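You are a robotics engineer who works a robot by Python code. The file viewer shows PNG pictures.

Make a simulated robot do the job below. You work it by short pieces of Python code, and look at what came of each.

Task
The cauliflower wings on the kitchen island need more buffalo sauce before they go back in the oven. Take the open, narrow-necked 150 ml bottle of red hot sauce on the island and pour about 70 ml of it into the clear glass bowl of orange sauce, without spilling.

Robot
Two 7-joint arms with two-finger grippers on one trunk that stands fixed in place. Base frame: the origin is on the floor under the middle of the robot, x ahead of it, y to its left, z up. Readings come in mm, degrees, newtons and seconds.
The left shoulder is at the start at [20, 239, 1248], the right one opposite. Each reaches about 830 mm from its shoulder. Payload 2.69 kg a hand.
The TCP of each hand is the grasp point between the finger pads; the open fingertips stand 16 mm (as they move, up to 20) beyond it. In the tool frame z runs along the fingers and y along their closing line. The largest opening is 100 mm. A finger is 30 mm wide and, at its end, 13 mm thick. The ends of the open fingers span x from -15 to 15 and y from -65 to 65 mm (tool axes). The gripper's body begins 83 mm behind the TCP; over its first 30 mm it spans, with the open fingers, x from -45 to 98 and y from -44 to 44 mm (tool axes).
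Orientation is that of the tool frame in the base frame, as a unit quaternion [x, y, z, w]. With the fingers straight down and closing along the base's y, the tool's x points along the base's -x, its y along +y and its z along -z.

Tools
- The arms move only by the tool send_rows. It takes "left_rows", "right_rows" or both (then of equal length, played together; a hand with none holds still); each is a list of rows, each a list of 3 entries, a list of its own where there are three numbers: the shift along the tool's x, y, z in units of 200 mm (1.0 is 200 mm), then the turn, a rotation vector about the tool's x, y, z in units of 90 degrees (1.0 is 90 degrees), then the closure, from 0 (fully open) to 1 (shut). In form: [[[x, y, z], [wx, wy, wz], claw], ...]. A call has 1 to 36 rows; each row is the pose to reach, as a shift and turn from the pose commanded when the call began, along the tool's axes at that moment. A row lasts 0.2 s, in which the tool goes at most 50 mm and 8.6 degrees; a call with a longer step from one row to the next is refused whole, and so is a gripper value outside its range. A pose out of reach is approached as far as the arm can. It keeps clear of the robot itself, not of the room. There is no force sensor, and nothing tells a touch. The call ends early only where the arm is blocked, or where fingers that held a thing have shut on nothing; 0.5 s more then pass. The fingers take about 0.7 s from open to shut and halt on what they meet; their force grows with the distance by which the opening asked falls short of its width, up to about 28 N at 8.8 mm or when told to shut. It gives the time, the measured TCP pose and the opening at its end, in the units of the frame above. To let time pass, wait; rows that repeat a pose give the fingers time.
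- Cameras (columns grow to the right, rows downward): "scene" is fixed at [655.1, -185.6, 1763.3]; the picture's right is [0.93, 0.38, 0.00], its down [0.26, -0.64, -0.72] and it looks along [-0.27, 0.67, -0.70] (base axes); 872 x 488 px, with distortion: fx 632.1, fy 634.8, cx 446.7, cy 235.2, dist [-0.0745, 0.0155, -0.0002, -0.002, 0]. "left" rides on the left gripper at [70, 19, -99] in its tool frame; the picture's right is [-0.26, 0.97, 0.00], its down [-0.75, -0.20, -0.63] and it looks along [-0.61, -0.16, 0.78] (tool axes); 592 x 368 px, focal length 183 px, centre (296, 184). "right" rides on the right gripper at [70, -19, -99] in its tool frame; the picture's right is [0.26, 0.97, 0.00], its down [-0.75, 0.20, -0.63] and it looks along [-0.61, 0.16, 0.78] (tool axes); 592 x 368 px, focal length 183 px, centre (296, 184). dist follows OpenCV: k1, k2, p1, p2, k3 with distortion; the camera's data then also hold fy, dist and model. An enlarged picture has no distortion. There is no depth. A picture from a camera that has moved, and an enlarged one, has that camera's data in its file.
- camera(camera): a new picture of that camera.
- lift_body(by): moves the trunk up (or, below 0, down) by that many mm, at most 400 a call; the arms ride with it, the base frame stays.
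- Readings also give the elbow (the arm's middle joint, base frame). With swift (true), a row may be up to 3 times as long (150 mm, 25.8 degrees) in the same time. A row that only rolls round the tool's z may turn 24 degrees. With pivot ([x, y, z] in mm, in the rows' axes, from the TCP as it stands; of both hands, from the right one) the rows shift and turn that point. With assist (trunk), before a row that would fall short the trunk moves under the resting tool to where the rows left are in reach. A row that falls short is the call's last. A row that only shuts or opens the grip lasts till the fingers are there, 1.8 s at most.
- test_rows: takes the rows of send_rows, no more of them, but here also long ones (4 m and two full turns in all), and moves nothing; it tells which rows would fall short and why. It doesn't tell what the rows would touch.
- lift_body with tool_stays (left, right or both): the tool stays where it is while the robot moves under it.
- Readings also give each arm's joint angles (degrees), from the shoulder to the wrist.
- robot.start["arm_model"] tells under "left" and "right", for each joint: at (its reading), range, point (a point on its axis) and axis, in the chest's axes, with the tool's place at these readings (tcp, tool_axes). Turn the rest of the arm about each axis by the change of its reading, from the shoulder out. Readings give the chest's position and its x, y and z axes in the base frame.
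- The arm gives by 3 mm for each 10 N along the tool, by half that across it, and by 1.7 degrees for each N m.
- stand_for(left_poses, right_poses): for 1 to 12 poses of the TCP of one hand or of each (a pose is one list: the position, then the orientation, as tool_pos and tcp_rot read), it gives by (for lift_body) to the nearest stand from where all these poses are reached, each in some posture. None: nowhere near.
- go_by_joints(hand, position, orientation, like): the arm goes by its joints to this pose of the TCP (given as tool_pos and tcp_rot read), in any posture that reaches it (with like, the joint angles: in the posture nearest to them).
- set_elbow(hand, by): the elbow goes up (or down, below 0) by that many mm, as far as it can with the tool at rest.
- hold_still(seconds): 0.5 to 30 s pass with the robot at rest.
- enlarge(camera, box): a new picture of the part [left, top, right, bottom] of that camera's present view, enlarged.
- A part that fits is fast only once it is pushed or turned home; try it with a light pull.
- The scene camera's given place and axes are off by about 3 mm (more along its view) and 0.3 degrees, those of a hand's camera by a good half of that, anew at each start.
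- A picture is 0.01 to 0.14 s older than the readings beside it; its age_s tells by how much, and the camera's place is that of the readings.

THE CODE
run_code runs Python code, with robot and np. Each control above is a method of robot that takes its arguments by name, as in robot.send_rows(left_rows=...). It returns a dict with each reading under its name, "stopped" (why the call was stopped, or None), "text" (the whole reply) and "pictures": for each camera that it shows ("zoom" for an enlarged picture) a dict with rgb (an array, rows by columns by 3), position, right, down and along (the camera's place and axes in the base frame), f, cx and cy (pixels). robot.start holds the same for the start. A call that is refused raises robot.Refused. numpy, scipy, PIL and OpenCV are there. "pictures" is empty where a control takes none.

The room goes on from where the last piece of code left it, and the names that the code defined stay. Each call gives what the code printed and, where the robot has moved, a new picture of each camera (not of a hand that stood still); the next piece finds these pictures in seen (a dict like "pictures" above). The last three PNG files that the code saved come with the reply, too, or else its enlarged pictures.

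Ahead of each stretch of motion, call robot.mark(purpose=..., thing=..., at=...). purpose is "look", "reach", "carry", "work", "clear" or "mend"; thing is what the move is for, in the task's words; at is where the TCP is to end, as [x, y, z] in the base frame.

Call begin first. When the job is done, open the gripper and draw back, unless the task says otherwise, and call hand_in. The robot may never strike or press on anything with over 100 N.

Request:
begin()

```text
The code runs in /workdir/runs/start0.
time_s: 0.0
left_tool_pos: [338.5, 426.6, 1315.0]
left_tcp_rot: [0.001, 1.0, -0.001, -0.001]
left_width: 100.1
left_joint angles: [171.2, -4.9, -41.3, 99.7, 10.5, -76.3, -43.0]
left_elbow: [92.2, 227.7, 1563.9]
right_tool_pos: [364.5, 32.2, 1281.4]
right_tcp_rot: [-0.001, 1.0, -0.002, 0.0]
right_width: 100.0
right_joint angles: [136.0, 7.5, 79.7, 88.6, 134.6, 89.1, -103.5]
right_elbow: [249.8, -250.2, 1478.2]
trunk travel left (down, up): [-475.0, 215.0]
chest position: [23.1, 0.2, 1247.9]
chest axes: [[0.9999, 0.0, -0.0172], [0.0, 1.0, 0.0], [0.0172, 0.0, 0.9999]]
at 0 s; pictures: scene, right, left
```

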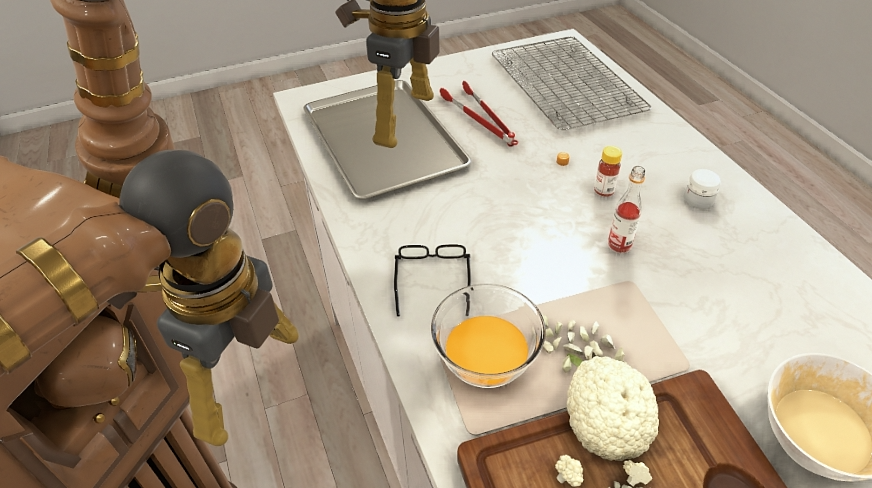

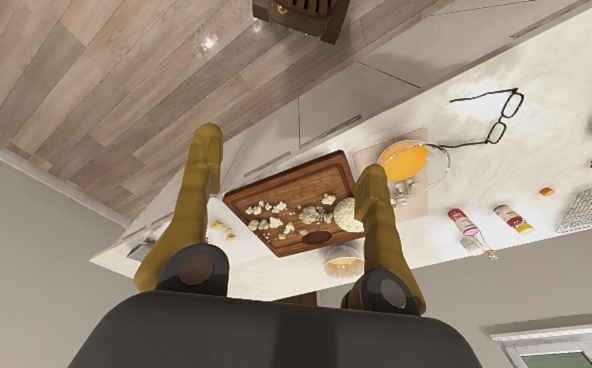

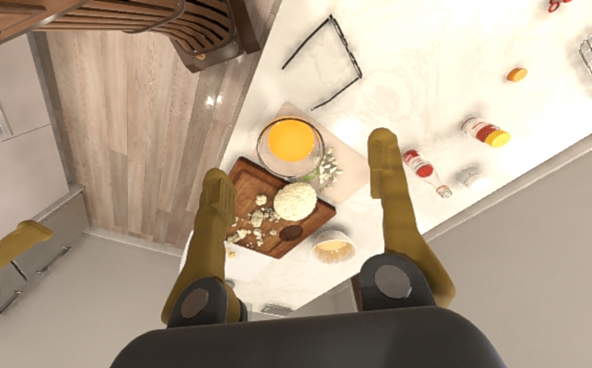

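```python
import numpy as np, cv2, json
from PIL import Image
print(robot.start.keys())
for k,v in robot.start['pictures'].items():
    print(k,{a:b for a,b in v.items() if a!='rgb'})
print(robot.start['arm_model'])
z1=robot.enlarge(camera='scene',box=[570,140,700,270])
z2=robot.enlarge(camera='scene',box=[410,265,570,405])
for z in (z1,z2):
    p=z['pictures']['zoom']; print(p['rgb'].shape,{a:b for a,b in p.items() if a!='rgb'})
print(z1['text'])
```

```text
dict_keys(['stopped', 'text', 'time_s', 'left_tool_pos', 'left_tcp_rot', 'left_width', 'left_joint angles', 'left_elbow', 'right_tool_pos', 'right_tcp_rot', 'right_width', 'right_joint angles', 'right_elbow', 'trunk travel left (down, up)', 'chest position', 'chest axes', 'pictures', 'arm_model'])
scene {'position': array([ 655.1, -185.6, 1763.3]), 'right': array([0.9264, 0.3765, 0.    ]), 'down': array([ 0.2618, -0.6443, -0.7186]), 'along': array([-0.2705,  0.6657, -0.6954]), 'f': 632.1, 'cx': 446.7, 'cy': 235.2, 'fy': 634.8, 'dist': array([-0.0745,  0.0155, -0.0002, -0.002 ,  0.    ]), 'model': 'radial', 'age_s': 0.065}
right {'position': array([ 293.4,   13.4, 1381.6]), 'right': array([-0.2578,  0.9662, -0.0033]), 'down': array([0.7513, 0.2026, 0.6281]), 'along': array([ 0.6075,  0.1595, -0.7781]), 'f': 183.4, 'cx': 296.0, 'cy': 184.0, 'age_s': 0.036}
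left {'position': array([ 270.3,  448.2, 1413.2]), 'right': array([ 0.2581,  0.9661, -0.0029]), 'down': array([ 0.7518, -0.1989,  0.6287]), 'along': array([ 0.6068, -0.1645, -0.7777]), 'f': 183.4, 'cx': 296.0, 'cy': 184.0, 'age_s': 0.026}
{'left': {'at': [171.16, -4.86, -41.29, 99.72, 10.55, -76.34, -43.04], 'range': [[-66.0, 170.0], [-23.0, 147.0], [-147.0, 147.0], [2.0, 144.0], [-164.0, 164.0], [-115.0, 115.0], [-172.0, 172.0]], 'point': [[-1.5, 169.7, 0.4], [-1.5, 238.8, 0.4], [11.7, 230.6, 95.9], [64.7, 230.9, 317.3], [140.8, 294.8, 325.5], [286.1, 428.8, 282.3], [288.0, 428.6, 227.3]], 'axis': [[0.0, -1.0, 0.0], [-0.9906, 0.0, 0.1367], [-0.1362, 0.0848, -0.987], [-0.6449, 0.7487, 0.1533], [-0.7182, -0.6623, 0.2133], [0.6819, -0.731, 0.0259], [-0.0347, 0.003, 0.9994]], 'slides': [False, False, False, False, False, False, False], 'tcp': [293.2, 428.2, 77.4], 'tool_axes': [[-0.9994, 0.0002, -0.0347], [0.0003, 1.0, -0.003], [0.0347, -0.003, -0.9994]]}, 'right': {'at': [136.03, 7.48, 79.7, 88.65, 134.58, 89.05, -103.47], 'range': [[-66.0, 170.0], [-23.0, 147.0], [-147.0, 147.0], [2.0, 144.0], [-164.0, 164.0], [-115.0, 115.0], [-172.0, 172.0]], 'point': [[-1.5, -169.8, 0.4], [-1.5, -238.9, 0.4], [63.9, -251.4, 70.6], [222.9, -252.0, 233.4], [265.0, -163.9, 253.8], [312.4, 32.8, 251.6], [314.3, 32.7, 196.6]], 'axis': [[0.0, -1.0, 0.0], [0.7315, 0.0, -0.6818], [0.676, -0.1302, 0.7253], [-0.7038, 0.1773, 0.6879], [0.234, 0.9722, -0.0111], [-0.9717, 0.2336, -0.0341], [0.0344, -0.0027, -0.9994]], 'slides': [False, False, False, False, False, False, False], 'tcp': [319.5, 32.2, 46.7], 'tool_axes': [[-0.9994, 0.0007, -0.0344], [0.0008, 1.0, -0.0027], [0.0344, -0.0027, -0.9994]]}}
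(487, 872, 3) {'position': array([ 655.1, -185.6, 1763.3]), 'right': array([0.9264, 0.3765, 0.    ]), 'down': array([ 0.2618, -0.6443, -0.7186]), 'along': array([-0.2705,  0.6657, -0.6954]), 'f': 2345.3, 'cx': -271.2, 'cy': 356.9, 'age_s': 0.065}
(487, 872, 3) {'position': array([ 655.1, -185.6, 1763.3]), 'right': array([0.9264, 0.3765, 0.    ]), 'down': array([ 0.2618, -0.6443, -0.7186]), 'along': array([-0.2705,  0.6657, -0.6954]), 'f': 2184.7, 'cx': 284.2, 'cy': -102.7, 'age_s': 0.065}
3.71 times; it has an f, cx and cy of its own
at 0 s; pictures: 002_zoom.png, 003_zoom.png
```

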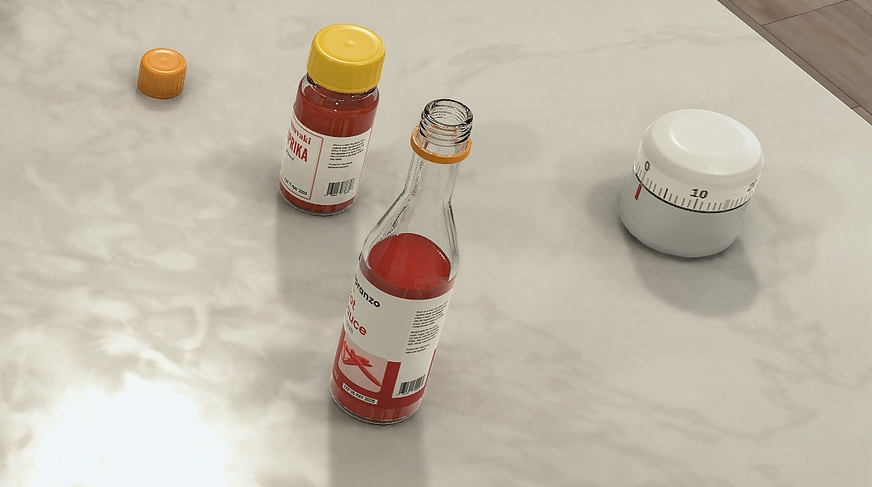

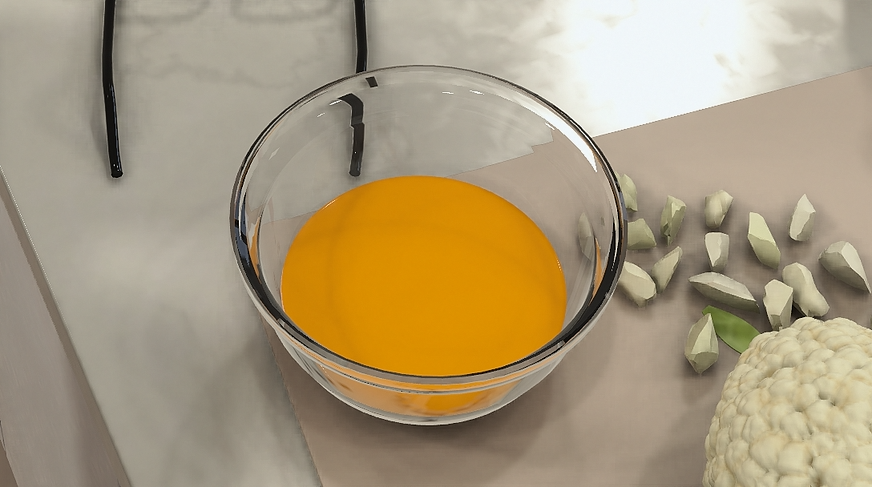

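```python
Z={}
Z['sb']=z1['pictures']['zoom'];Z['sw']=z2['pictures']['zoom']
def zoom(cam,box,name):
    r=robot.enlarge(camera=cam,box=box); Z[name]=r['pictures']['zoom']; print(name,r['text'].split('\n')[0],Z[name]['rgb'].shape); return Z[name]
zoom('left',[385,135,475,210],'lb')
zoom('right',[430,195,520,270],'rb')
zoom('left',[240,105,340,190],'lw')
```

```text
lb 4.91 times; it has an f, cx and cy of its own (368, 592, 3)
rb 4.91 times; it has an f, cx and cy of its own (368, 592, 3)
lw 4.33 times; it has an f, cx and cy of its own (368, 592, 3)
at 0 s; pictures: 004_zoom.png, 005_zoom.png, 006_zoom.png
```

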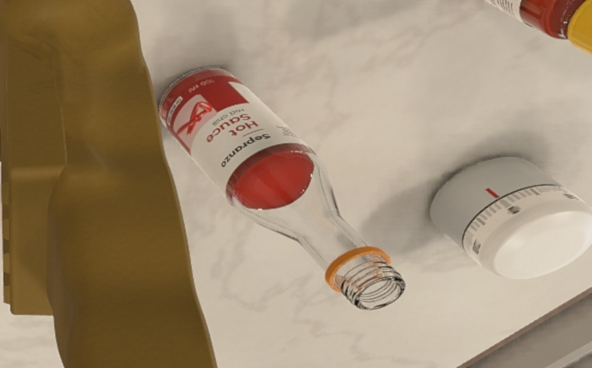

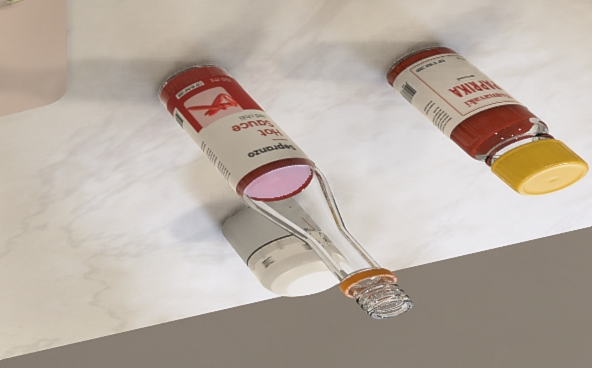

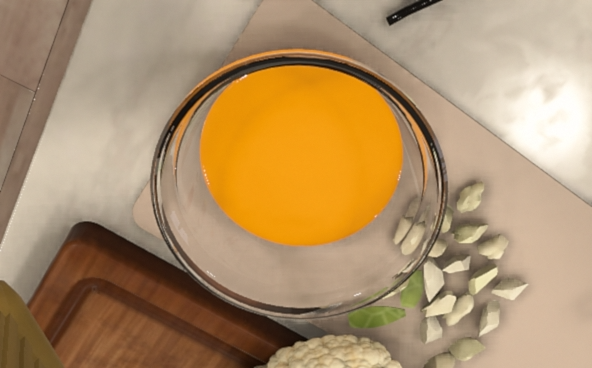

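```python
def ray(p,u,v):
    if 'dist' in p:
        K=np.array([[p['f'],0,p['cx']],[0,p['fy'],p['cy']],[0,0,1]])
        x,y=cv2.undistortPoints(np.array([[[u,v]]],float),K,np.array(p['dist']))[0,0]
    else: x=(u-p['cx'])/p['f'];y=(v-p['cy'])/p['f']
    d=np.array(p['along'])+x*np.array(p['right'])+y*np.array(p['down'])
    return np.array(p['position'],float),d/np.linalg.norm(d)
def proj(p,X):
    X=np.atleast_2d(X)-p['position']
    z=X@p['along'];x=X@p['right']/z;y=X@p['down']/z
    if 'dist' in p:
        k1,k2,p1,p2,k3=p['dist'];r2=x*x+y*y;c=1+k1*r2+k2*r2*r2
        x,y=x*c+2*p1*x*y+p2*(r2+2*x*x),y*c+p1*(r2+2*y*y)+2*p2*x*y
        return np.c_[p['cx']+p['f']*x,p['cy']+p['fy']*y]
    return np.c_[p['cx']+p['f']*x,p['cy']+p['f']*y]
def tri(*obs):
    A=np.zeros((3,3));b=np.zeros(3);rs=[ray(*o) for o in obs]
    for o,d in rs:
        M=np.eye(3)-np.outer(d,d);A+=M;b+=M@o
    X=np.linalg.solve(A,b)
    return X.round(1),[round(float(np.linalg.norm(np.cross(X-o,d))),1) for o,d in rs]
def onz(p,u,v,z):
    o,d=ray(p,u,v);return o+d*(z-o[2])/d[2]
print('mouth',tri((Z['sb'],447,112),(Z['lb'],380,292),(Z['rb'],391,307)))
print('ring',tri((Z['sb'],441,144),(Z['lb'],358,269),(Z['rb'],368,285)))
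print('liquid',tri((Z['sb'],409,263),(Z['lb'],274,179),(Z['rb'],279,181)))
print('bowl liquid',tri((Z['sw'],423,281),(Z['lw'],302,152)))
print('bowl rim',tri((Z['sw'],428,221),(Z['lw'],299,187)))
zoom('scene',[590,158,670,260],'sb2')
zoom('scene',[425,278,553,395],'sw2')
```

```text
mouth (array([ 639.4,  717. , 1095.5]), [6.2, 3.4, 3.9])
ring (array([ 640.4,  716.8, 1078.8]), [5.1, 3.1, 2.5])
liquid (array([ 639.7,  717.7, 1002.8]), [6.6, 3.8, 3.7])
bowl liquid (array([486.3, 381. , 948.8]), [6.4, 6.4])
bowl rim (array([486.8, 380.1, 994. ]), [6.4, 6.4])
sb2 4.74 times; it has an f, cx and cy of its own (487, 872, 3)
sw2 4.14 times; it has an f, cx and cy of its own (487, 872, 3)
at 0 s; pictures: 007_zoom.png, 008_zoom.png
```

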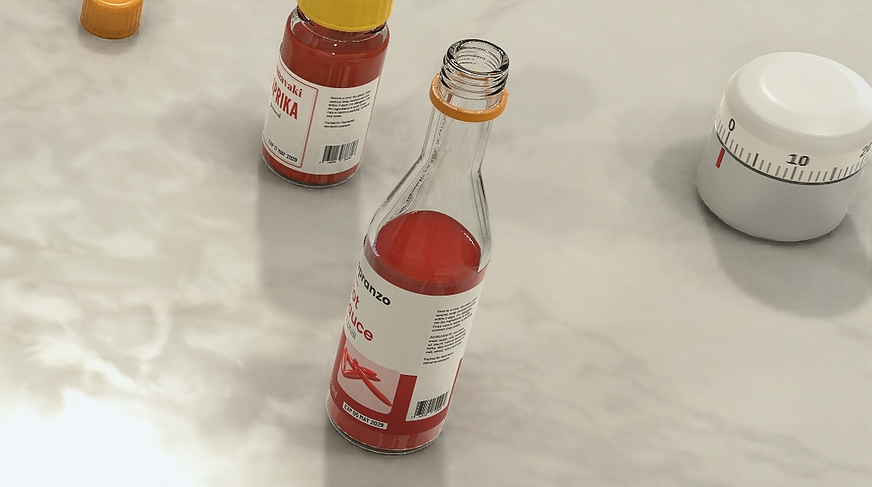

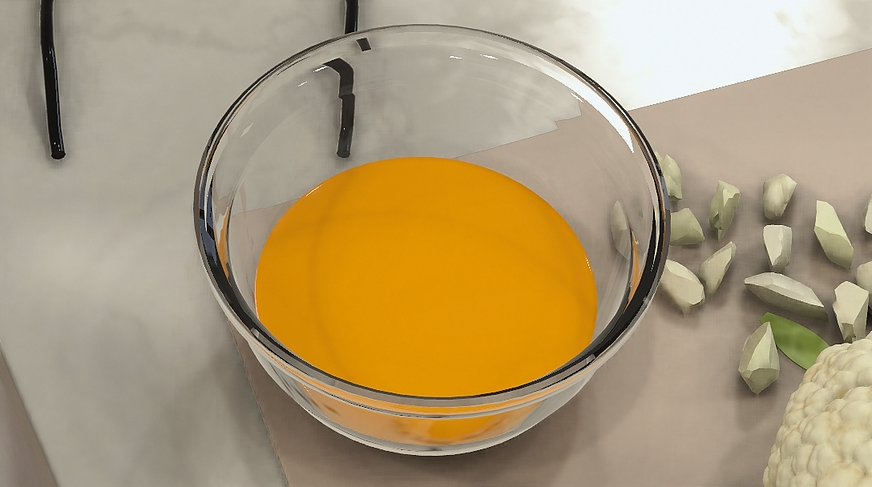

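```python
zoom('scene',[370,230,500,330],'sg')
zoom('left',[265,5,385,120],'lg')
zoom('right',[430,75,535,160],'rg')
```

```text
sg 4.88 times; it has an f, cx and cy of its own (487, 872, 3)
lg 3.20 times; it has an f, cx and cy of its own (368, 592, 3)
rg 4.33 times; it has an f, cx and cy of its own (368, 592, 3)
at 0 s; pictures: 009_zoom.png, 010_zoom.png, 011_zoom.png
```

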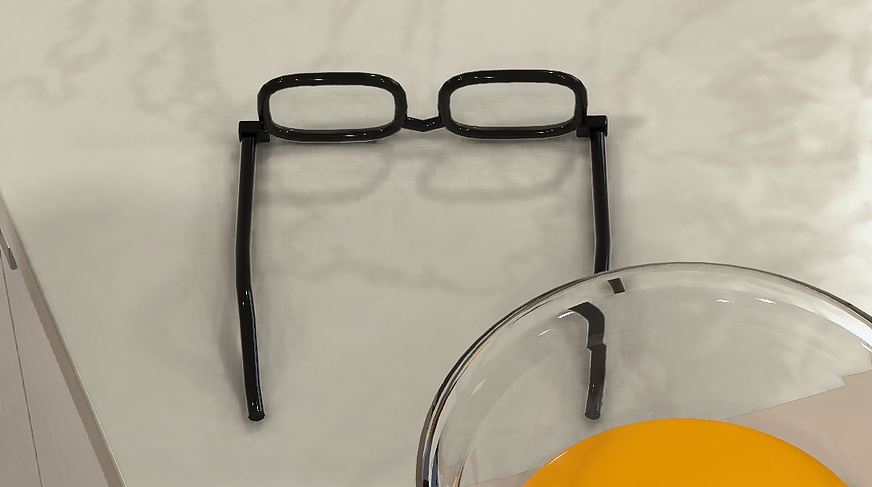

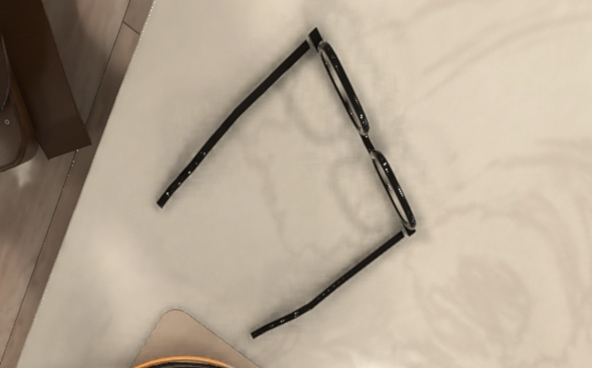

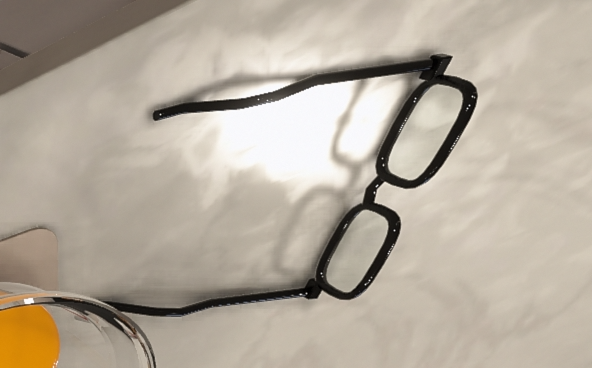

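```python
zoom('scene',[490,120,640,205],'sc')
zoom('left',[450,55,560,155],'lc')
zoom('right',[485,175,575,245],'rc')
```

```text
sc 5.68 times; it has an f, cx and cy of its own (487, 872, 3)
lc 3.68 times; it has an f, cx and cy of its own (368, 592, 3)
rc 5.26 times; it has an f, cx and cy of its own (368, 592, 3)
at 0 s; pictures: 012_zoom.png, 013_zoom.png, 014_zoom.png
```

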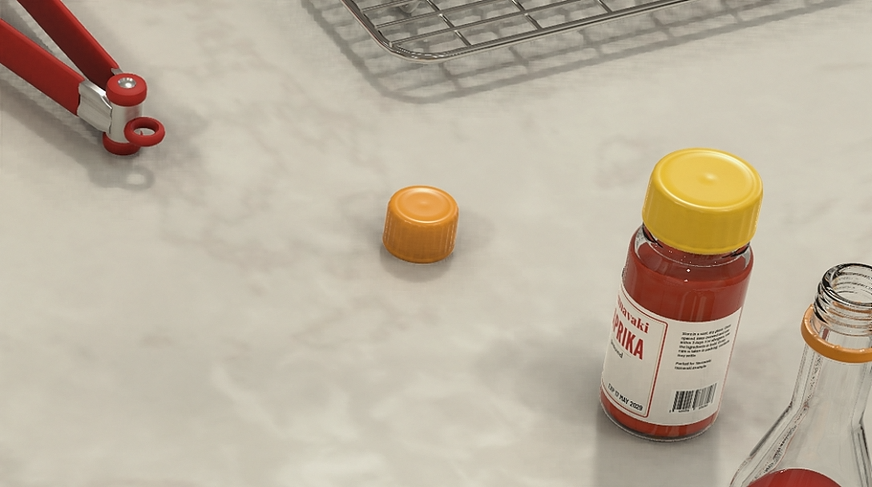

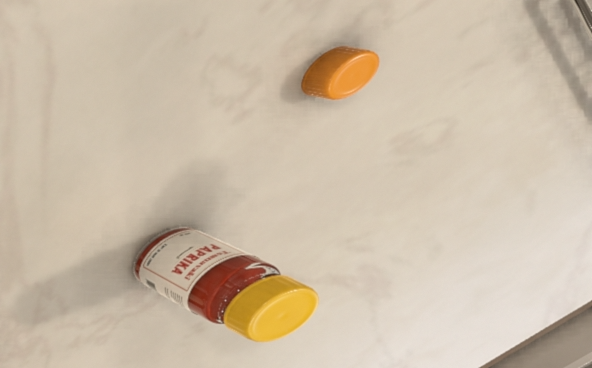

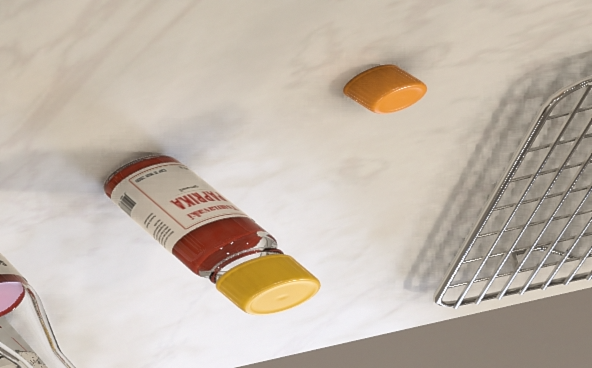

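```python
from scipy.optimize import least_squares
from scipy.spatial.transform import Rotation as R
OBS={
'mouth':[('sb2',476,56),('lb',380,292),('rb',391,307)],
'liq':[('sb',409,263),('lb',274,179),('rb',279,181)],
'tipL':[('sg',256,416),('lg',160,205),('rg',155,116)],
'hingeL':[('sg',248,128),('lg',316,36),('rg',440,63)],
'hingeR':[('sg',598,123),('lg',409,232),('rg',313,290)],
'cap':[('sc',423,204),('lc',354,74),('rc',401,98)],
'pap':[('sc',708,178),('lc',284,315),('rc',283,297)],
'bliq':[('sw',423,281),('lw',302,152)],
}
for k,o in OBS.items(): print(k,tri(*[(Z[n],u,v) for n,u,v in o]))
def corr(p,c):
    q=dict(p);Rm=R.from_rotvec(np.radians(c[3:])).as_matrix()
    q['position']=np.array(p['position'])+c[:3]
    for k in('right','down','along'): q[k]=Rm@np.array(p[k])
    return q
names=list(OBS)
def res(x):
    C={'s':x[:6],'l':x[6:12],'r':x[12:18]};P=x[18:].reshape(-1,3);r=[]
    for i,k in enumerate(names):
        for n,u,v in OBS[k]:
            r+=list((proj(corr(Z[n],C[n[0]]),P[i])[0]-[u,v])/(4 if k in('bliq','liq') else 2))
    r+=list(x[:3]/3)+list(x[3:6]/.3)+list(x[6:9]/1.8)+list(x[9:12]/.2)+list(x[12:15]/1.8)+list(x[15:18]/.2)
    return np.array(r)
x0=np.r_[np.zeros(18),np.concatenate([tri(*[(Z[n],u,v) for n,u,v in OBS[k]])[0] for k in names])]
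s=least_squares(res,x0);print(s.cost,s.x[:18].reshape(3,6).round(2))
for k,p in zip(names,s.x[18:].reshape(-1,3)):print(k,p.round(1))
CS=s.x[:6].copy();CL0=s.x[6:12].copy();CR0=s.x[12:18].copy()
zoom('scene',[340,40,460,160],'slh')
zoom('scene',[160,290,320,460],'srh')
```

```text
mouth (array([ 639.4,  717. , 1095.5]), [6.2, 3.3, 3.9])
liq (array([ 639.7,  717.7, 1002.8]), [6.6, 3.8, 3.7])
tipL (array([320.5, 403.9, 917. ]), [7.7, 2.8, 5.4])
hingeL (array([259.7, 525.5, 920.2]), [8.0, 3.4, 5.2])
hingeR (array([382.1, 577. , 920. ]), [8.3, 3.8, 6.2])
cap (array([472.3, 934.5, 926.1]), [6.9, 4.7, 2.9])
pap (array([ 579.5,  868.1, 1014.3]), [6.1, 3.9, 3.0])
bliq (array([486.3, 381. , 948.8]), [6.4, 6.4])
5.75550602961586 [[-1.15 -3.49 -0.8  -0.29  0.15  0.21]
 [-0.37  0.01 -0.37 -0.02  0.08 -0.07]
 [ 0.79  1.25  0.65  0.06 -0.13  0.06]]
mouth [ 633.9  709.3 1098.1]
liq [ 634.5  710.2 1006.1]
tipL [318.7 400.9 916.9]
hingeL [257.9 521.9 920.8]
hingeR [379.8 572.3 922.3]
cap [467.8 919.4 933.8]
pap [ 573.7  855.8 1019.5]
bliq [484.  378.  943.6]
slh 4.03 times; it has an f, cx and cy of its own (487, 872, 3)
srh 2.80 times; it has an f, cx and cy of its own (487, 872, 3)
at 0 s; pictures: 015_zoom.png, 016_zoom.png
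```

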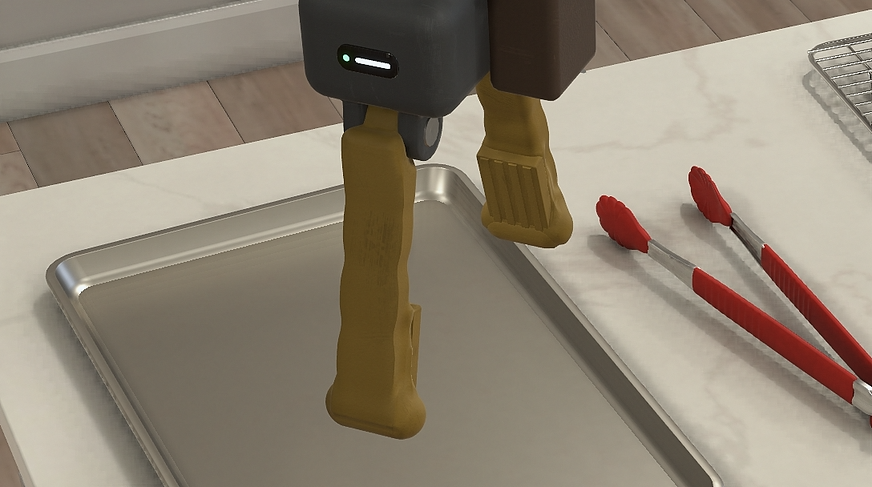

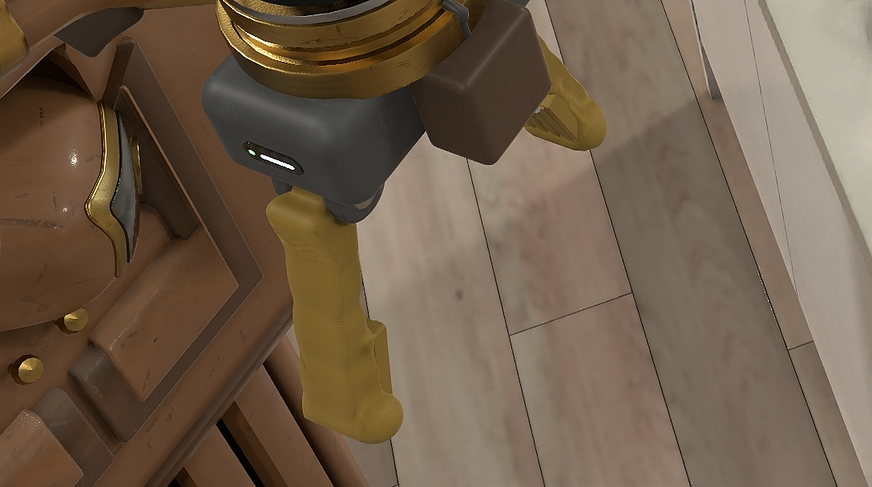

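```python
def save(img,name): Image.fromarray(img).save(name)
def circ(c,r,n=72,ax=np.array([0,0,1.])):
    ax=np.array(ax,float);ax/=np.linalg.norm(ax);u=np.cross(ax,[1,0.1,0.2]);u/=np.linalg.norm(u);v=np.cross(ax,u)
    t=np.linspace(0,2*np.pi,n);return np.array(c)+r*(np.outer(np.cos(t),u)+np.outer(np.sin(t),v))
def overlay(p,curves,scale=2,crop=None,col=(0,255,0)):
    im=cv2.resize(p['rgb'],None,fx=scale,fy=scale,interpolation=cv2.INTER_CUBIC).copy()
    for c in curves:
        uv=proj(p,c)*scale
        cv2.polylines(im,[(uv*16).astype(np.int32)],False,col,1,cv2.LINE_AA,4)
    if crop: im=im[crop[1]*scale:crop[3]*scale,crop[0]*scale:crop[2]*scale]
    return im
def tips(pos,q):
    Rm=R.from_quat(q).as_matrix();out=[]
    for sg in(-1,1):
        out.append(np.array(pos)+np.array([[-15,50*sg,16],[15,50*sg,16],[15,65*sg,16],[-15,65*sg,16],[-15,50*sg,16]])@Rm.T)
    return out
st=robot.start
a=overlay(corr(Z['slh'],CS),tips(st['left_tool_pos'],st['left_tcp_rot']),1,[250,0,686,487])
b=overlay(corr(Z['srh'],CS),tips(st['right_tool_pos'],st['right_tcp_rot']),1,[230,0,666,487])
save(np.hstack([a,b]),'tips.png')
bx,by=634.2,709.8
prof=[(918,23.5),(1003,23.5),(1006,21.5),(1050,12),(1082,14),(1098,11)]
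cv=[circ([bx,by,z],r) for z,r in prof]
a=overlay(corr(Z['sb2'],CS),cv,2,[290,20,550,470])
b=overlay(corr(Z['lb'],CL0),cv,2,[130,40,430,330]);c=overlay(corr(Z['rb'],CR0),cv,2,[130,40,430,330])
save(a,'a.png');save(np.hstack([b,c]),'b.png')
sp=corr(robot.start['pictures']['scene'],CS)
for uv in [(275,93),(440,487),(576,29),(871,278)]: print(onz(sp,*uv,915))
print('cauli',onz(sp,612,400,1000), 'timer',onz(sp,705,180,965))
```

```text
[-275.87314392  924.81916955  915.        ]
[499.8316787  152.85418225 915.        ]
[ 344.42957638 1552.22405476  915.        ]
[1092.0516471  804.5743928  915.       ]
cauli [ 687.4012493  319.6396306 1000.       ] timer [761.5796106  908.14949618 965.        ]
at 0 s; pictures: tips.png, a.png, b.png
```

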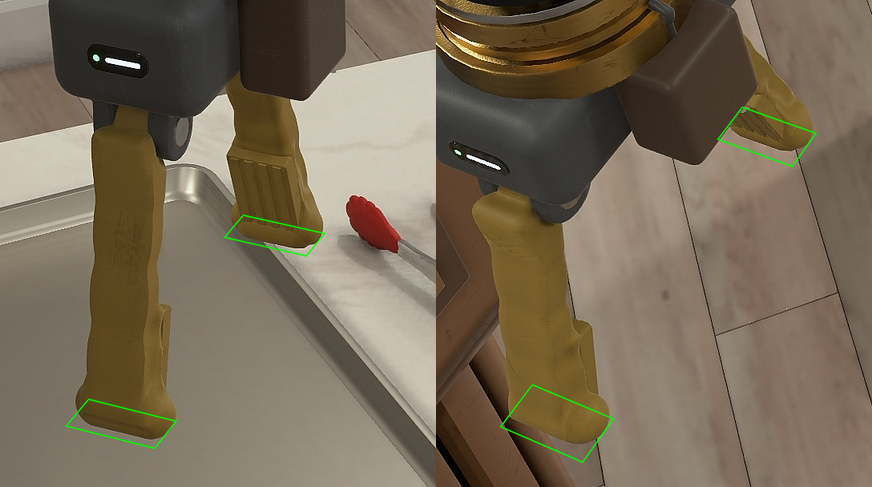

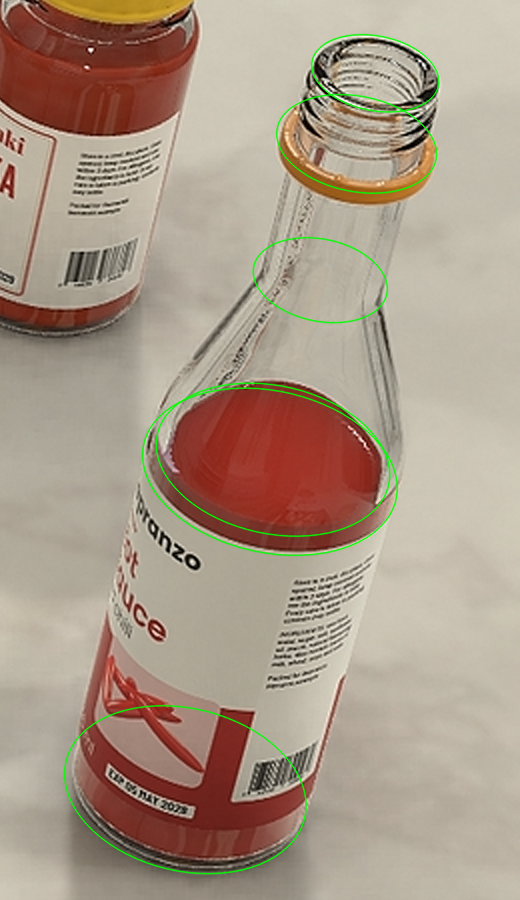

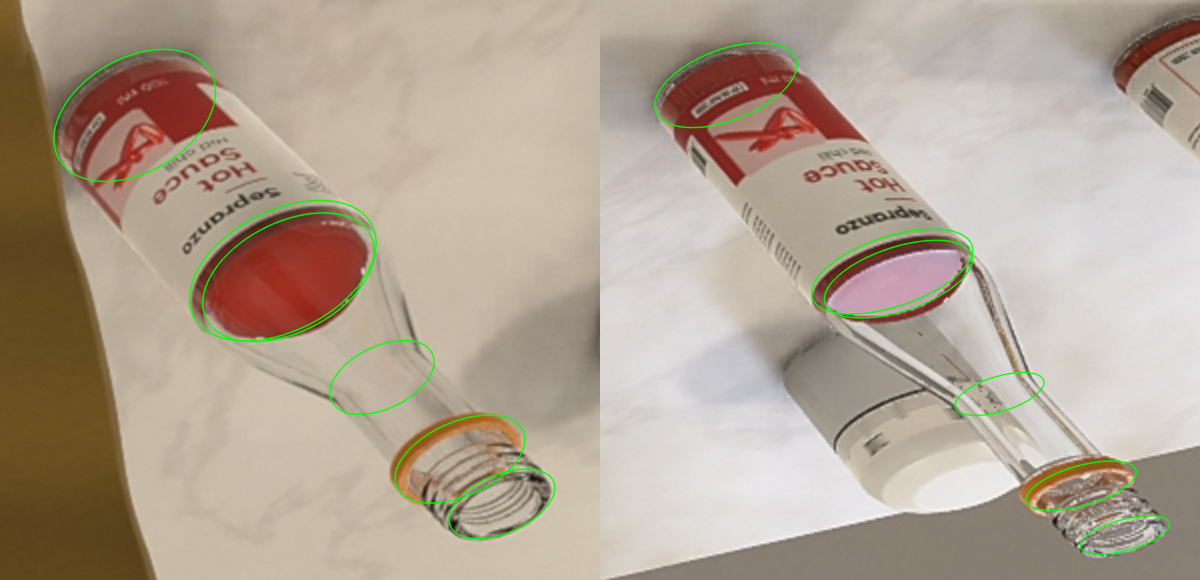

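```python
def Rtool(az,p):
    az,p=np.radians([az,p]);z=np.array([np.cos(p)*np.cos(az),np.cos(p)*np.sin(az),-np.sin(p)]);x=np.array([np.sin(p)*np.cos(az),np.sin(p)*np.sin(az),np.cos(p)])
    return R.from_matrix(np.c_[x,np.cross(z,x),z])
AM=robot.start['arm_model']['left']
def fk(q,cp,ca):
    T=np.eye(4);pts=[]
    for i in range(7):
        a=np.array(AM['axis'][i]);a/=np.linalg.norm(a);p=np.array(AM['point'][i]);pts.append(T[:3,:3]@p+T[:3,3])
        Ri=R.from_rotvec(a*np.radians(q[i]-AM['at'][i])).as_matrix();Ti=np.eye(4);Ti[:3,:3]=Ri;Ti[:3,3]=p-Ri@p;T=T@Ti
    C=np.array(ca).T
    return C@(T[:3,:3]@np.array(AM['tcp'])+T[:3,3])+cp, C@T[:3,:3]@np.array(AM['tool_axes']).T, np.array(pts)@C.T+cp
cp0=np.array(st['chest position']);ca0=np.array(st['chest axes'])
print(fk(st['left_joint angles'],cp0,ca0))
# bowl rim
rim_s=[(194,205),(432,24),(670,222),(440,405),(260,78),(600,85),(240,322),(620,340)]
rim_l=[(151,185),(298,55),(447,190),(300,318),(190,97),(410,99),(195,281),(402,280)]
def rr(x):
    return [np.linalg.norm(onz(corr(Z['sw2'],CS),u,v,x[2])[:2]-x[:2])-x[3] for u,v in rim_s]+[np.linalg.norm(onz(corr(Z['lw'],CL0),u,v,x[2])[:2]-x[:2])-x[3] for u,v in rim_l]
s=least_squares(rr,[485,380,990,85]);print('rim',s.x,s.fun.round(1));RIM=s.x
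for az in (35,45):
  for p in (0,10,20,30):
    r=robot.stand_for(left_poses=[[634.2,709.8,982]+list(Rtool(az,p).as_quat())]);print(az,p,r['text'][:200])
```

```text
(array([ 317.59923116,  428.63399259, 1320.69833562]), array([[-9.99880621e-01, -2.68512696e-04,  1.84130206e-02],
       [-2.82156295e-04,  1.00000403e+00, -9.62999935e-04],
       [-1.84120743e-02, -9.76763736e-04, -9.99884661e-01]]), array([[  21.60703   ,  169.9       , 1248.32576   ],
       [  21.60703   ,  239.        , 1248.32576   ],
       [  36.3809203 ,  230.73269657, 1343.59382721],
       [  93.02648038,  230.87838974, 1564.10069086],
       [ 169.25266033,  294.77240711, 1571.12533606],
       [ 313.83846775,  428.8163619 , 1525.69743911],
       [ 314.84214068,  428.72846564, 1470.67085271]]))
rim [486.40693557 374.653772   999.13670818  86.05115418] [ 0.   0.4  0.3 -0.3 -0.2  0.6  0.2  0.5 -0.  -0.5  0.1 -0.7 -0.8  0.8
  1.2 -1.7]
35 0 by: -200.0
35 10 by: -200.0
35 20 by: -200.0
35 30 by: None
45 0 by: -200.0
45 10 by: -200.0
45 20 by: -200.0
45 30 by: None
at 0 s; pictures: scene
```

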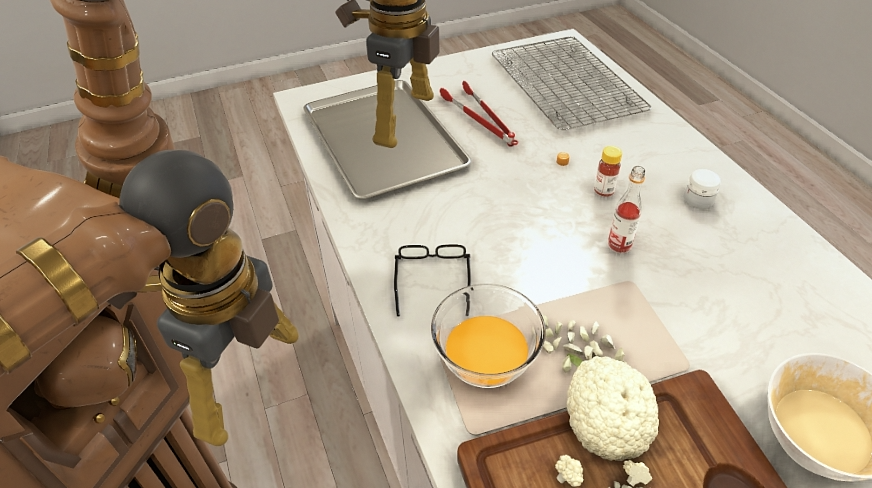

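```python
Rt=R.from_rotvec([0,0.0165,0]).as_matrix()
def fk2(q,dz=0):
    p,M,pts=fk(q,cp0+np.array([0.0172*dz,0,dz]),ca0);return Rt@p,Rt@M,pts@Rt.T
print(fk2(st['left_joint angles'])[0])
lo,hi=np.array(AM['range']).T
def ik(q,p,Rr,dz,it=30):
    q=np.array(q,float)
    for _ in range(it):
        P,M,_p=fk2(q,dz);e=np.r_[(p-P)/300,(Rr*R.from_matrix(M).inv()).as_rotvec()]
        if np.linalg.norm(e)<1e-4:break
        J=np.zeros((6,7))
        for i in range(7):
            q2=q.copy();q2[i]+=.1;P2,M2,_p=fk2(q2,dz);J[:,i]=np.r_[(P2-P)/300,R.from_matrix(M2@M.T).as_rotvec()]/np.radians(.1)
        q=np.clip(q+np.degrees(J.T@np.linalg.solve(J@J.T+1e-3*np.eye(6),e)),lo,hi)
    return q,np.linalg.norm(e)
AZ,PI=40,15
G=np.array([634.2,709.8,980]);RG=Rtool(AZ,PI)
R0=R.from_quat(st['left_tcp_rot'])
dz=-200
P0=np.array(st['left_tool_pos'])+[0,0,dz]
PRE=G-RG.apply([0,0,85])
print('geodesic',np.degrees((R0.inv()*RG).as_rotvec()))
for roll in (1,-1):
    q=np.array(st['left_joint angles']);print('roll',roll)
    r0=np.degrees((Rtool(AZ,90).inv()*R0).as_rotvec()[2])
    if roll<0: r0=r0-360*np.sign(r0)
    for t in np.linspace(0,1,21):
        Rr=Rtool(AZ,90+(PI-90)*t)*R.from_rotvec([0,0,np.radians(r0*(1-t))])
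        q,e=ik(q,P0+(PRE-P0)*t,Rr,dz)
        if round(t*20)%4==0:print(round(t,2),round(r0),q.round(),round(e,4),fk2(q,dz)[2][3].round(),fk2(q,dz)[2][5].round())
    q,e=ik(q,G,RG,dz);print('G',q.round(),e,fk2(q,dz)[2][3].round())
    for t in np.linspace(0,1,11):
        Rr=Rtool(AZ+(15-AZ)*t,PI)*R.from_rotvec([0,0,np.radians(95*t)])
        q,e=ik(q,G+(np.array([450,500,1050])-G)*t,Rr,dz)
    print('pour',q.round(),e,fk2(q,dz)[2][3].round(),Rr.apply([1,0,0]))
```

```text
[ 339.34653271  428.63399259 1315.2784101 ]
geodesic [-88.37491893  32.28183467 114.84762907]
roll 1
0.0 -140 [170.  -5. -41.  99.  12. -77. -43.] 0.0006 [ 119.  228. 1361.] [ 339.  427. 1320.]
0.2 -140 [170.  -0. -38. 101.   8. -56. -68.] 0.0012 [ 120.  254. 1360.] [ 345.  439. 1290.]
0.4 -140 [169.   6. -34. 103.  -3. -33. -89.] 0.0 [ 125.  292. 1355.] [ 353.  453. 1247.]
0.6 -140 [ 163.   12.  -34.  104.  -16.  -11. -104.] 0.0 [ 155.  320. 1338.] [ 367.  472. 1192.]
0.8 -140 [ 148.   10.  -40.  100.  -25.   14. -115.] 0.0001 [ 227.  313. 1299.] [ 389.  497. 1127.]
1.0 -140 [ 122.    4.  -54.   90.  -15.   34. -126.] 0.0001 [ 318.  288. 1199.] [ 420.  530. 1055.]
G [ 113.   17.  -49.   61.  -19.   21. -123.] 7.23824823307894e-05 [ 323.  354. 1142.]
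pour [  84.  -16. -107.  131.  -17.  103. -172.] 8.63585240936685e-05 [ 352.  177. 1020.] [ 0.23604522 -0.96808851 -0.08418598]
roll -1
0.0 220 [170.  -5. -41.  99.  12. -77. -43.] 0.0006 [ 119.  228. 1361.] [ 339.  427. 1320.]
0.2 220 [161. -10. -51. 101.  27. -60. -12.] 0.0 [ 165.  205. 1343.] [ 344.  439. 1290.]
0.4 220 [152. -11. -56. 103.  47. -44.  17.] 0.0 [ 206.  204. 1321.] [ 353.  453. 1247.]
0.6 220 [148.  -5. -53. 104.  74. -25.  38.] 0.0001 [ 229.  233. 1308.] [ 367.  472. 1192.]
0.8 220 [141.   3. -48. 100. 134. -20.  23.] 0.0 [ 257.  277. 1281.] [ 389.  497. 1127.]
1.0 220 [123.   5. -53.  90. 164. -34.  53.] 0.022 [ 317.  289. 1200.] [ 420.  530. 1055.]
G [113.  17. -49.  61. 161. -21.  56.] 6.441541106385137e-05 [ 323.  355. 1143.]
pour [108. -19. -87. 131. 150. -93. -15.] 2.9110160975745897e-05 [ 336.  162. 1140.] [ 0.23604522 -0.96808851 -0.08418598]
at 0 s; pictures: none, as the robot has not moved
```

```python
aT=RG.inv().apply([0,0,1.])   # bottle axis in tool frame
LM=1098-G[2]
def Rpour(baz,tilt,spin):
    # bottle axis tilts toward azimuth baz; spin = turn of hand about bottle axis
    b=np.radians(baz);k=np.array([-np.sin(b),np.cos(b),0])
    return R.from_rotvec(k*np.radians(tilt))*Rtool(baz+90-spin,PI)
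rng=np.random.default_rng(0)
def manifold(p,Rr,dz,n=60):
    out=[]
    for _ in range(n):
        q,e=ik(rng.uniform(lo,hi),p,Rr,dz,25)
        if e<2e-3: out.append((q,fk2(q,dz)[2][3]))
    out.sort(key=lambda a:(a[0][5]>0,a[0][2]));last=None
    for q,el in out:
        if last is None or np.abs(q-last).max()>12: print(q.round(),el.round());last=q
print('grasp');manifold(G,RG,-200,40)
for baz,spin in((-90,20),(-70,20)):
    Rr=Rpour(baz,92,spin);p=np.array([486,385,1035])-Rr.apply(aT*LM)
    print(baz,spin,p.round(),Rr.apply([0,0,1]).round(2));manifold(p,Rr,-200,50)
```

```text
grasp
[ 127.   45.    2.   61. -158.  -22.  -46.] [ 236.  468. 1158.]
[ 123.   56.   25.   61. -154.  -27.  -72.] [ 211.  499. 1127.]
[  95.   67.   81.   61. -156.  -35. -104.] [ 190.  524. 1053.]
[ 85.   8. -96.  61. -25.  34. -60.] [ 349.  315. 1020.]
[ 98.   9. -76.  61. -27.  28. -83.] [ 348.  319. 1077.]
[ 111.   16.  -53.   61.  -21.   22. -117.] [ 327.  348. 1136.]
[ 123.   29.  -26.   61.    1.   18. -172.] [ 285.  406. 1171.]
[126.  37. -12.  61.  14.  19. 159.] [ 260.  438. 1170.]
[126.  51.  12.  61.  25.  25. 121.] [ 223.  484. 1145.]
[123.  56.  24.  61.  26.  27. 109.] [ 211.  499. 1127.]
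[117.  61.  40.  61.  27.  30.  96.] [ 201.  512. 1104.]
[94. 67. 81. 61. 24. 35. 76.] [ 190.  524. 1053.]
[ 58.  59. 147.  61.  15.  42.  46.] [200. 507. 970.]
-90 20 [ 486.  503. 1039.] [ 0.91  0.27 -0.32]
[  39.   18. -147.  125. -163.  -98.   70.] [241. 356. 827.]
[132. -14. -64. 125. 142. -69. -34.] [ 286.  184. 1246.]
[ 170.  103.   31.  125. -141.  -62.  131.] [ 49. 556. 984.]
[ 121.   96.   74.  125. -141.  -55.  141.] [  33.  563. 1037.]
[  51.   99.  137.  125. -143.  -49.  151.] [  24.  560. 1086.]
[ -26.   81. -136.  125.   39.   59.  -44.] [  40.  561. 1010.]
[ -51.   83. -114.  125.   39.   56.  -40.] [  34.  562. 1031.]
[  80.  -17. -112.  125.  -19.   96. -167.] [348. 173. 998.]
[ -66.   84. -100.  125.   39.   54.  -38.] [  32.  563. 1041.]
[102. -21. -91. 125. -30.  87. 172.] [ 341.  151. 1108.]
[121. -18. -73. 125. -36.  76. 155.] [ 312.  164. 1200.]
[169.  21. -32. 125. -25.  36.  86.] [ 120.  371. 1331.]
[170. 103.  31. 125.  39.  62. -49.] [ 49. 556. 984.]
[128.  97.  67. 125.  39.  56. -40.] [  34.  562. 1032.]
-70 20 [ 446.  496. 1039.] [ 0.76  0.56 -0.32]
[  49.   -6. -144.  134.  159.  -94.   56.] [291. 225. 849.]
[ 148.   92.   46.  134. -151.  -85.  160.] [  60.  562. 1047.]
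[ 136.   91.   58.  134. -151.  -84.  160.] [  59.  562. 1049.]
[  92.   91.  102.  134. -151.  -84.  161.] [  58.  562. 1054.]
[  46.   92.  147.  134. -151.  -83.  162.] [  56.  562. 1062.]
[ -18.   88. -147.  134.   28.   85.  -21.] [  60.  562. 1044.]
[  61.  -19. -132.  134.  -28.   86. -142.] [317. 154. 911.]
[162.  -1. -33. 134.   2.  41.  93.] [ 165.  252. 1344.]
[168.  11. -27. 134.  13.  43.  72.] [ 130.  313. 1349.]
[ 46.  92. 147. 134.  29.  83. -18.] [  56.  562. 1062.]
at 0 s; pictures: none, as the robot has not moved
```

```python
def rows_from(P0,R0,poses,claw):
    out=[]
    for i,(p,Rr) in enumerate(poses):
        c=claw[i] if hasattr(claw,'__len__') else claw
        out.append([list(map(float,R0.inv().apply(np.array(p)-P0)/200)),list(map(float,(R0.inv()*Rr).as_rotvec()/(np.pi/2))),float(c)])
    return out
Ps=np.array(st['left_tool_pos'])
for r0 in (-140,220):
    poses=[(Ps+(PRE-Ps)*t,Rtool(AZ,90+(PI-90)*t)*R.from_rotvec([0,0,np.radians(r0*(1-t))])) for t in np.linspace(0,1,9)[1:]]
    poses+=[(G,RG),(G+[0,0,60],RG)]
    for tilt in (10,40,70,95):
        Rr=Rpour(-85,tilt,0);poses.append((np.array([480,505,1045]),Rr))
    r=robot.test_rows(left_rows=rows_from(Ps,R0,poses,0));print(r0,{k:v for k,v in r.items() if k!='pictures'})
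```

```text
-140 {'stopped': None, 'text': 'left hand would fall short: row 11 (row 11: the arm is stretched; short by 203.0 mm and 260.0 degrees; another posture of the arm reaches the last pose; with assist the robot looks for a place from which the rows are in reach)', 'left hand would fall short': 'row 11 (row 11: the arm is stretched; short by 203.0 mm and 260.0 degrees; another posture of the arm reaches the last pose; with assist the robot looks for a place from which the rows are in reach)'}
220 {'stopped': None, 'text': 'left hand would fall short: row 11 (row 11: the arm is stretched; short by 205.0 mm and 261.0 degrees; another posture of the arm reaches the last pose; with assist the robot looks for a place from which the rows are in reach)', 'left hand would fall short': 'row 11 (row 11: the arm is stretched; short by 205.0 mm and 261.0 degrees; another posture of the arm reaches the last pose; with assist the robot looks for a place from which the rows are in reach)'}
at 0 s; pictures: scene
```

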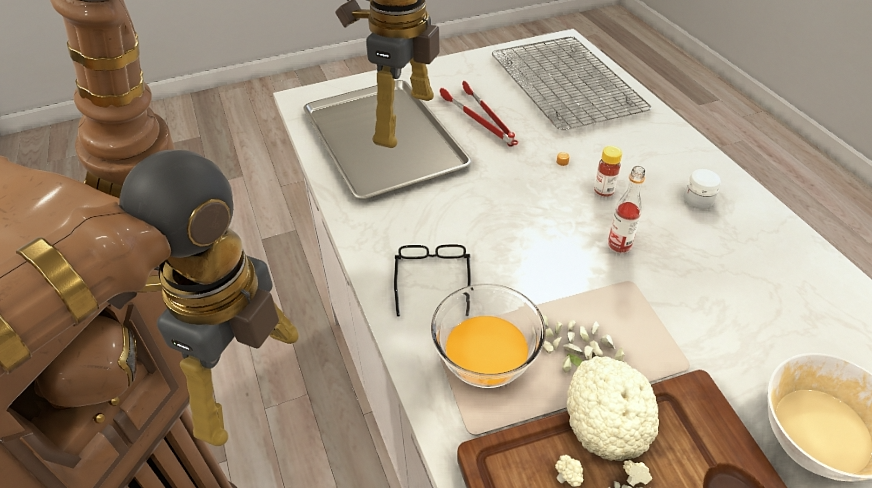

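```python
def rows_from(P0,R0,poses,claw):
    out=[];last=np.zeros(3)
    for i,(p,Rr) in enumerate(poses):
        c=claw[i] if hasattr(claw,'__len__') else claw
        v=(R0.inv()*Rr).as_rotvec();n=np.linalg.norm(v)
        if n>1:
            v2=v/n*(n-2*np.pi)
            if np.linalg.norm(v2-last)<np.linalg.norm(v-last):v=v2
        last=v
        out.append([list(map(float,R0.inv().apply(np.array(p)-P0)/200)),list(map(float,v/(np.pi/2))),float(c)])
    return out
for r0 in (-140,220):
  for baz,spin in ((-85,0),(-85,20),(-65,0),(-65,20),(-100,15)):
    poses=[(Ps+(PRE-Ps)*t,Rtool(AZ,90+(PI-90)*t)*R.from_rotvec([0,0,np.radians(r0*(1-t))])) for t in np.linspace(0,1,9)[1:]]
    poses+=[(G,RG),(G+[0,0,60],RG)]
    for tilt in (10,40,70,85,100):
        Rr=Rpour(baz,tilt,spin*min(1,tilt/70));poses.append((np.array([486,385,1035])-Rpour(baz,90,spin).apply(aT*LM),Rr))
    r=robot.test_rows(left_rows=rows_from(Ps,R0,poses,0));print(r0,baz,spin,r['text'])
print(robot.stand_for(left_poses=[list(G)+list(RG.as_quat())])['text'])
```

```text
-140 -85 0 left hand would fall short: row 14, 15 (row 14: the arm would meet the robot's body; short by 0.0 mm and 27.0 degrees; another posture of the arm reaches the last pose; with assist the robot looks for a place from which the rows are in reach)
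-140 -85 20 left hand would fall short: row 14, 15 (row 14: the arm would meet the robot's body; short by 0.0 mm and 14.0 degrees; another posture of the arm reaches the last pose; with assist the robot looks for a place from which the rows are in reach)
-140 -65 0 left hand would fall short: row 13, 14, 15 (row 13: the arm would meet the robot's body; short by 0.0 mm and 36.0 degrees; another posture of the arm reaches the last pose; with assist the robot looks for a place from which the rows are in reach)
-140 -65 20 left hand would fall short: row 13, 14, 15 (row 13: the arm would meet the robot's body; short by 0.0 mm and 21.0 degrees; another posture of the arm reaches the last pose; with assist the robot looks for a place from which the rows are in reach)
-140 -100 15 every row is in reach
220 -85 0 every row is in reach
220 -85 20 every row is in reach
220 -65 0 every row is in reach
220 -65 20 every row is in reach
220 -100 15 every row is in reach
by: -200.0
at 0 s; pictures: scene
```

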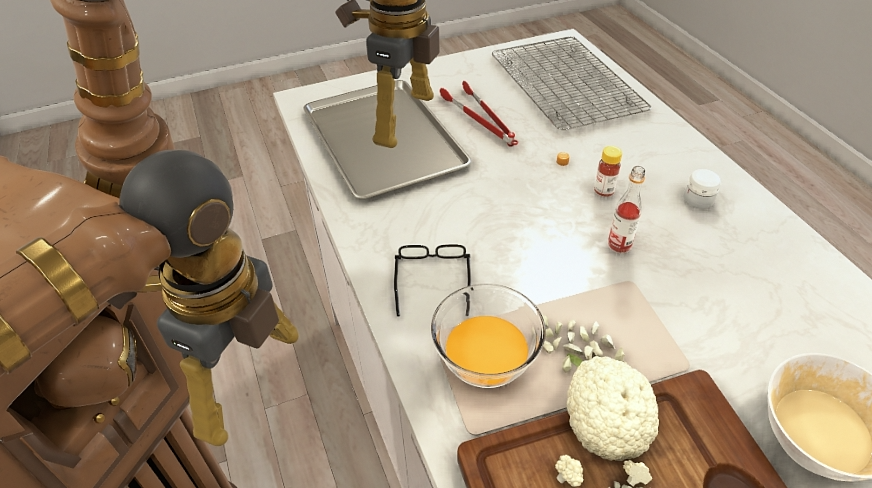

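```python
BOX=[414,300,559,381]
base=[robot.enlarge(camera='scene',box=BOX)['pictures']['zoom'] for _ in range(3)]
zoom('scene',[560,160,705,241],'sb3');zoom('scene',[555,185,700,266],'sb4')
robot.mark(purpose='reach',thing='bottle of red hot sauce',at=[float(v) for v in G])
r=robot.lift_body(by=-150);print(r['text'])
cur=r
def now(): return np.array(cur['left_tool_pos']),R.from_quat(cur['left_tcp_rot'])
Ps,R0=now()
for baz,spin in ((-85,0),(-85,20),(-65,0),(-65,20),(-100,15)):
    poses=[(Ps+(PRE-Ps)*t,Rtool(AZ,90+(PI-90)*t)*R.from_rotvec([0,0,np.radians(220*(1-t))])) for t in np.linspace(0,1,9)[1:]]
    poses+=[(G,RG),(G+[0,0,60],RG)]
    for tilt in (10,40,70,85,100):
        Rr=Rpour(baz,tilt,spin*min(1,tilt/70));poses.append((np.array([486,385,1035])-Rpour(baz,90,spin).apply(aT*LM),Rr))
    r=robot.test_rows(left_rows=rows_from(Ps,R0,poses,0));print(baz,spin,r['text'])
```

```text
sb3 5.86 times; it has an f, cx and cy of its own (487, 872, 3)
sb4 5.87 times; it has an f, cx and cy of its own (487, 872, 3)
time_s: 2.5
left_tool_pos: [337.8, 427.8, 1163.6]
left_tcp_rot: [0.001, 1.0, -0.001, -0.001]
left_width: 100.1
left_joint angles: [170.8, -4.7, -41.1, 99.5, 10.7, -76.3, -42.9]
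left_elbow: [91.5, 232.1, 1412.0]
right_tool_pos: [362.9, 32.2, 1133.2]
right_tcp_rot: [0.0, 1.0, -0.002, 0.0]
right_width: 100.0
right_joint angles: [135.9, 7.5, 79.5, 88.3, 134.5, 89.2, -103.8]
right_elbow: [250.4, -251.9, 1326.7]
trunk travel left (down, up): [-325.0, 365.0]
chest position: [19.2, -0.2, 1097.3]
chest axes: [[0.9999, 0.0, -0.0173], [0.0, 1.0, -0.0001], [0.0173, 0.0001, 0.9999]]
-85 0 every row is in reach
-85 20 every row is in reach
-65 0 left hand would fall short: row 11, 12, 13, 14, 15 (row 11: joint 5 at its end (1 is at the shoulder); short by 110.0 mm and 7.0 degrees; another posture of the arm reaches the last pose; with assist the robot looks for a place from which the rows are in reach)
-65 20 left hand would fall short: row 11, 14, 15 (row 11: the arm would meet the robot's body; short by 43.0 mm and 3.0 degrees; another posture of the arm reaches the last pose; with assist the robot looks for a place from which the rows are in reach)
-100 15 every row is in reach
at 3 s; pictures: scene, right, left, 043_zoom.png, 044_zoom.png, 045_zoom.png
```

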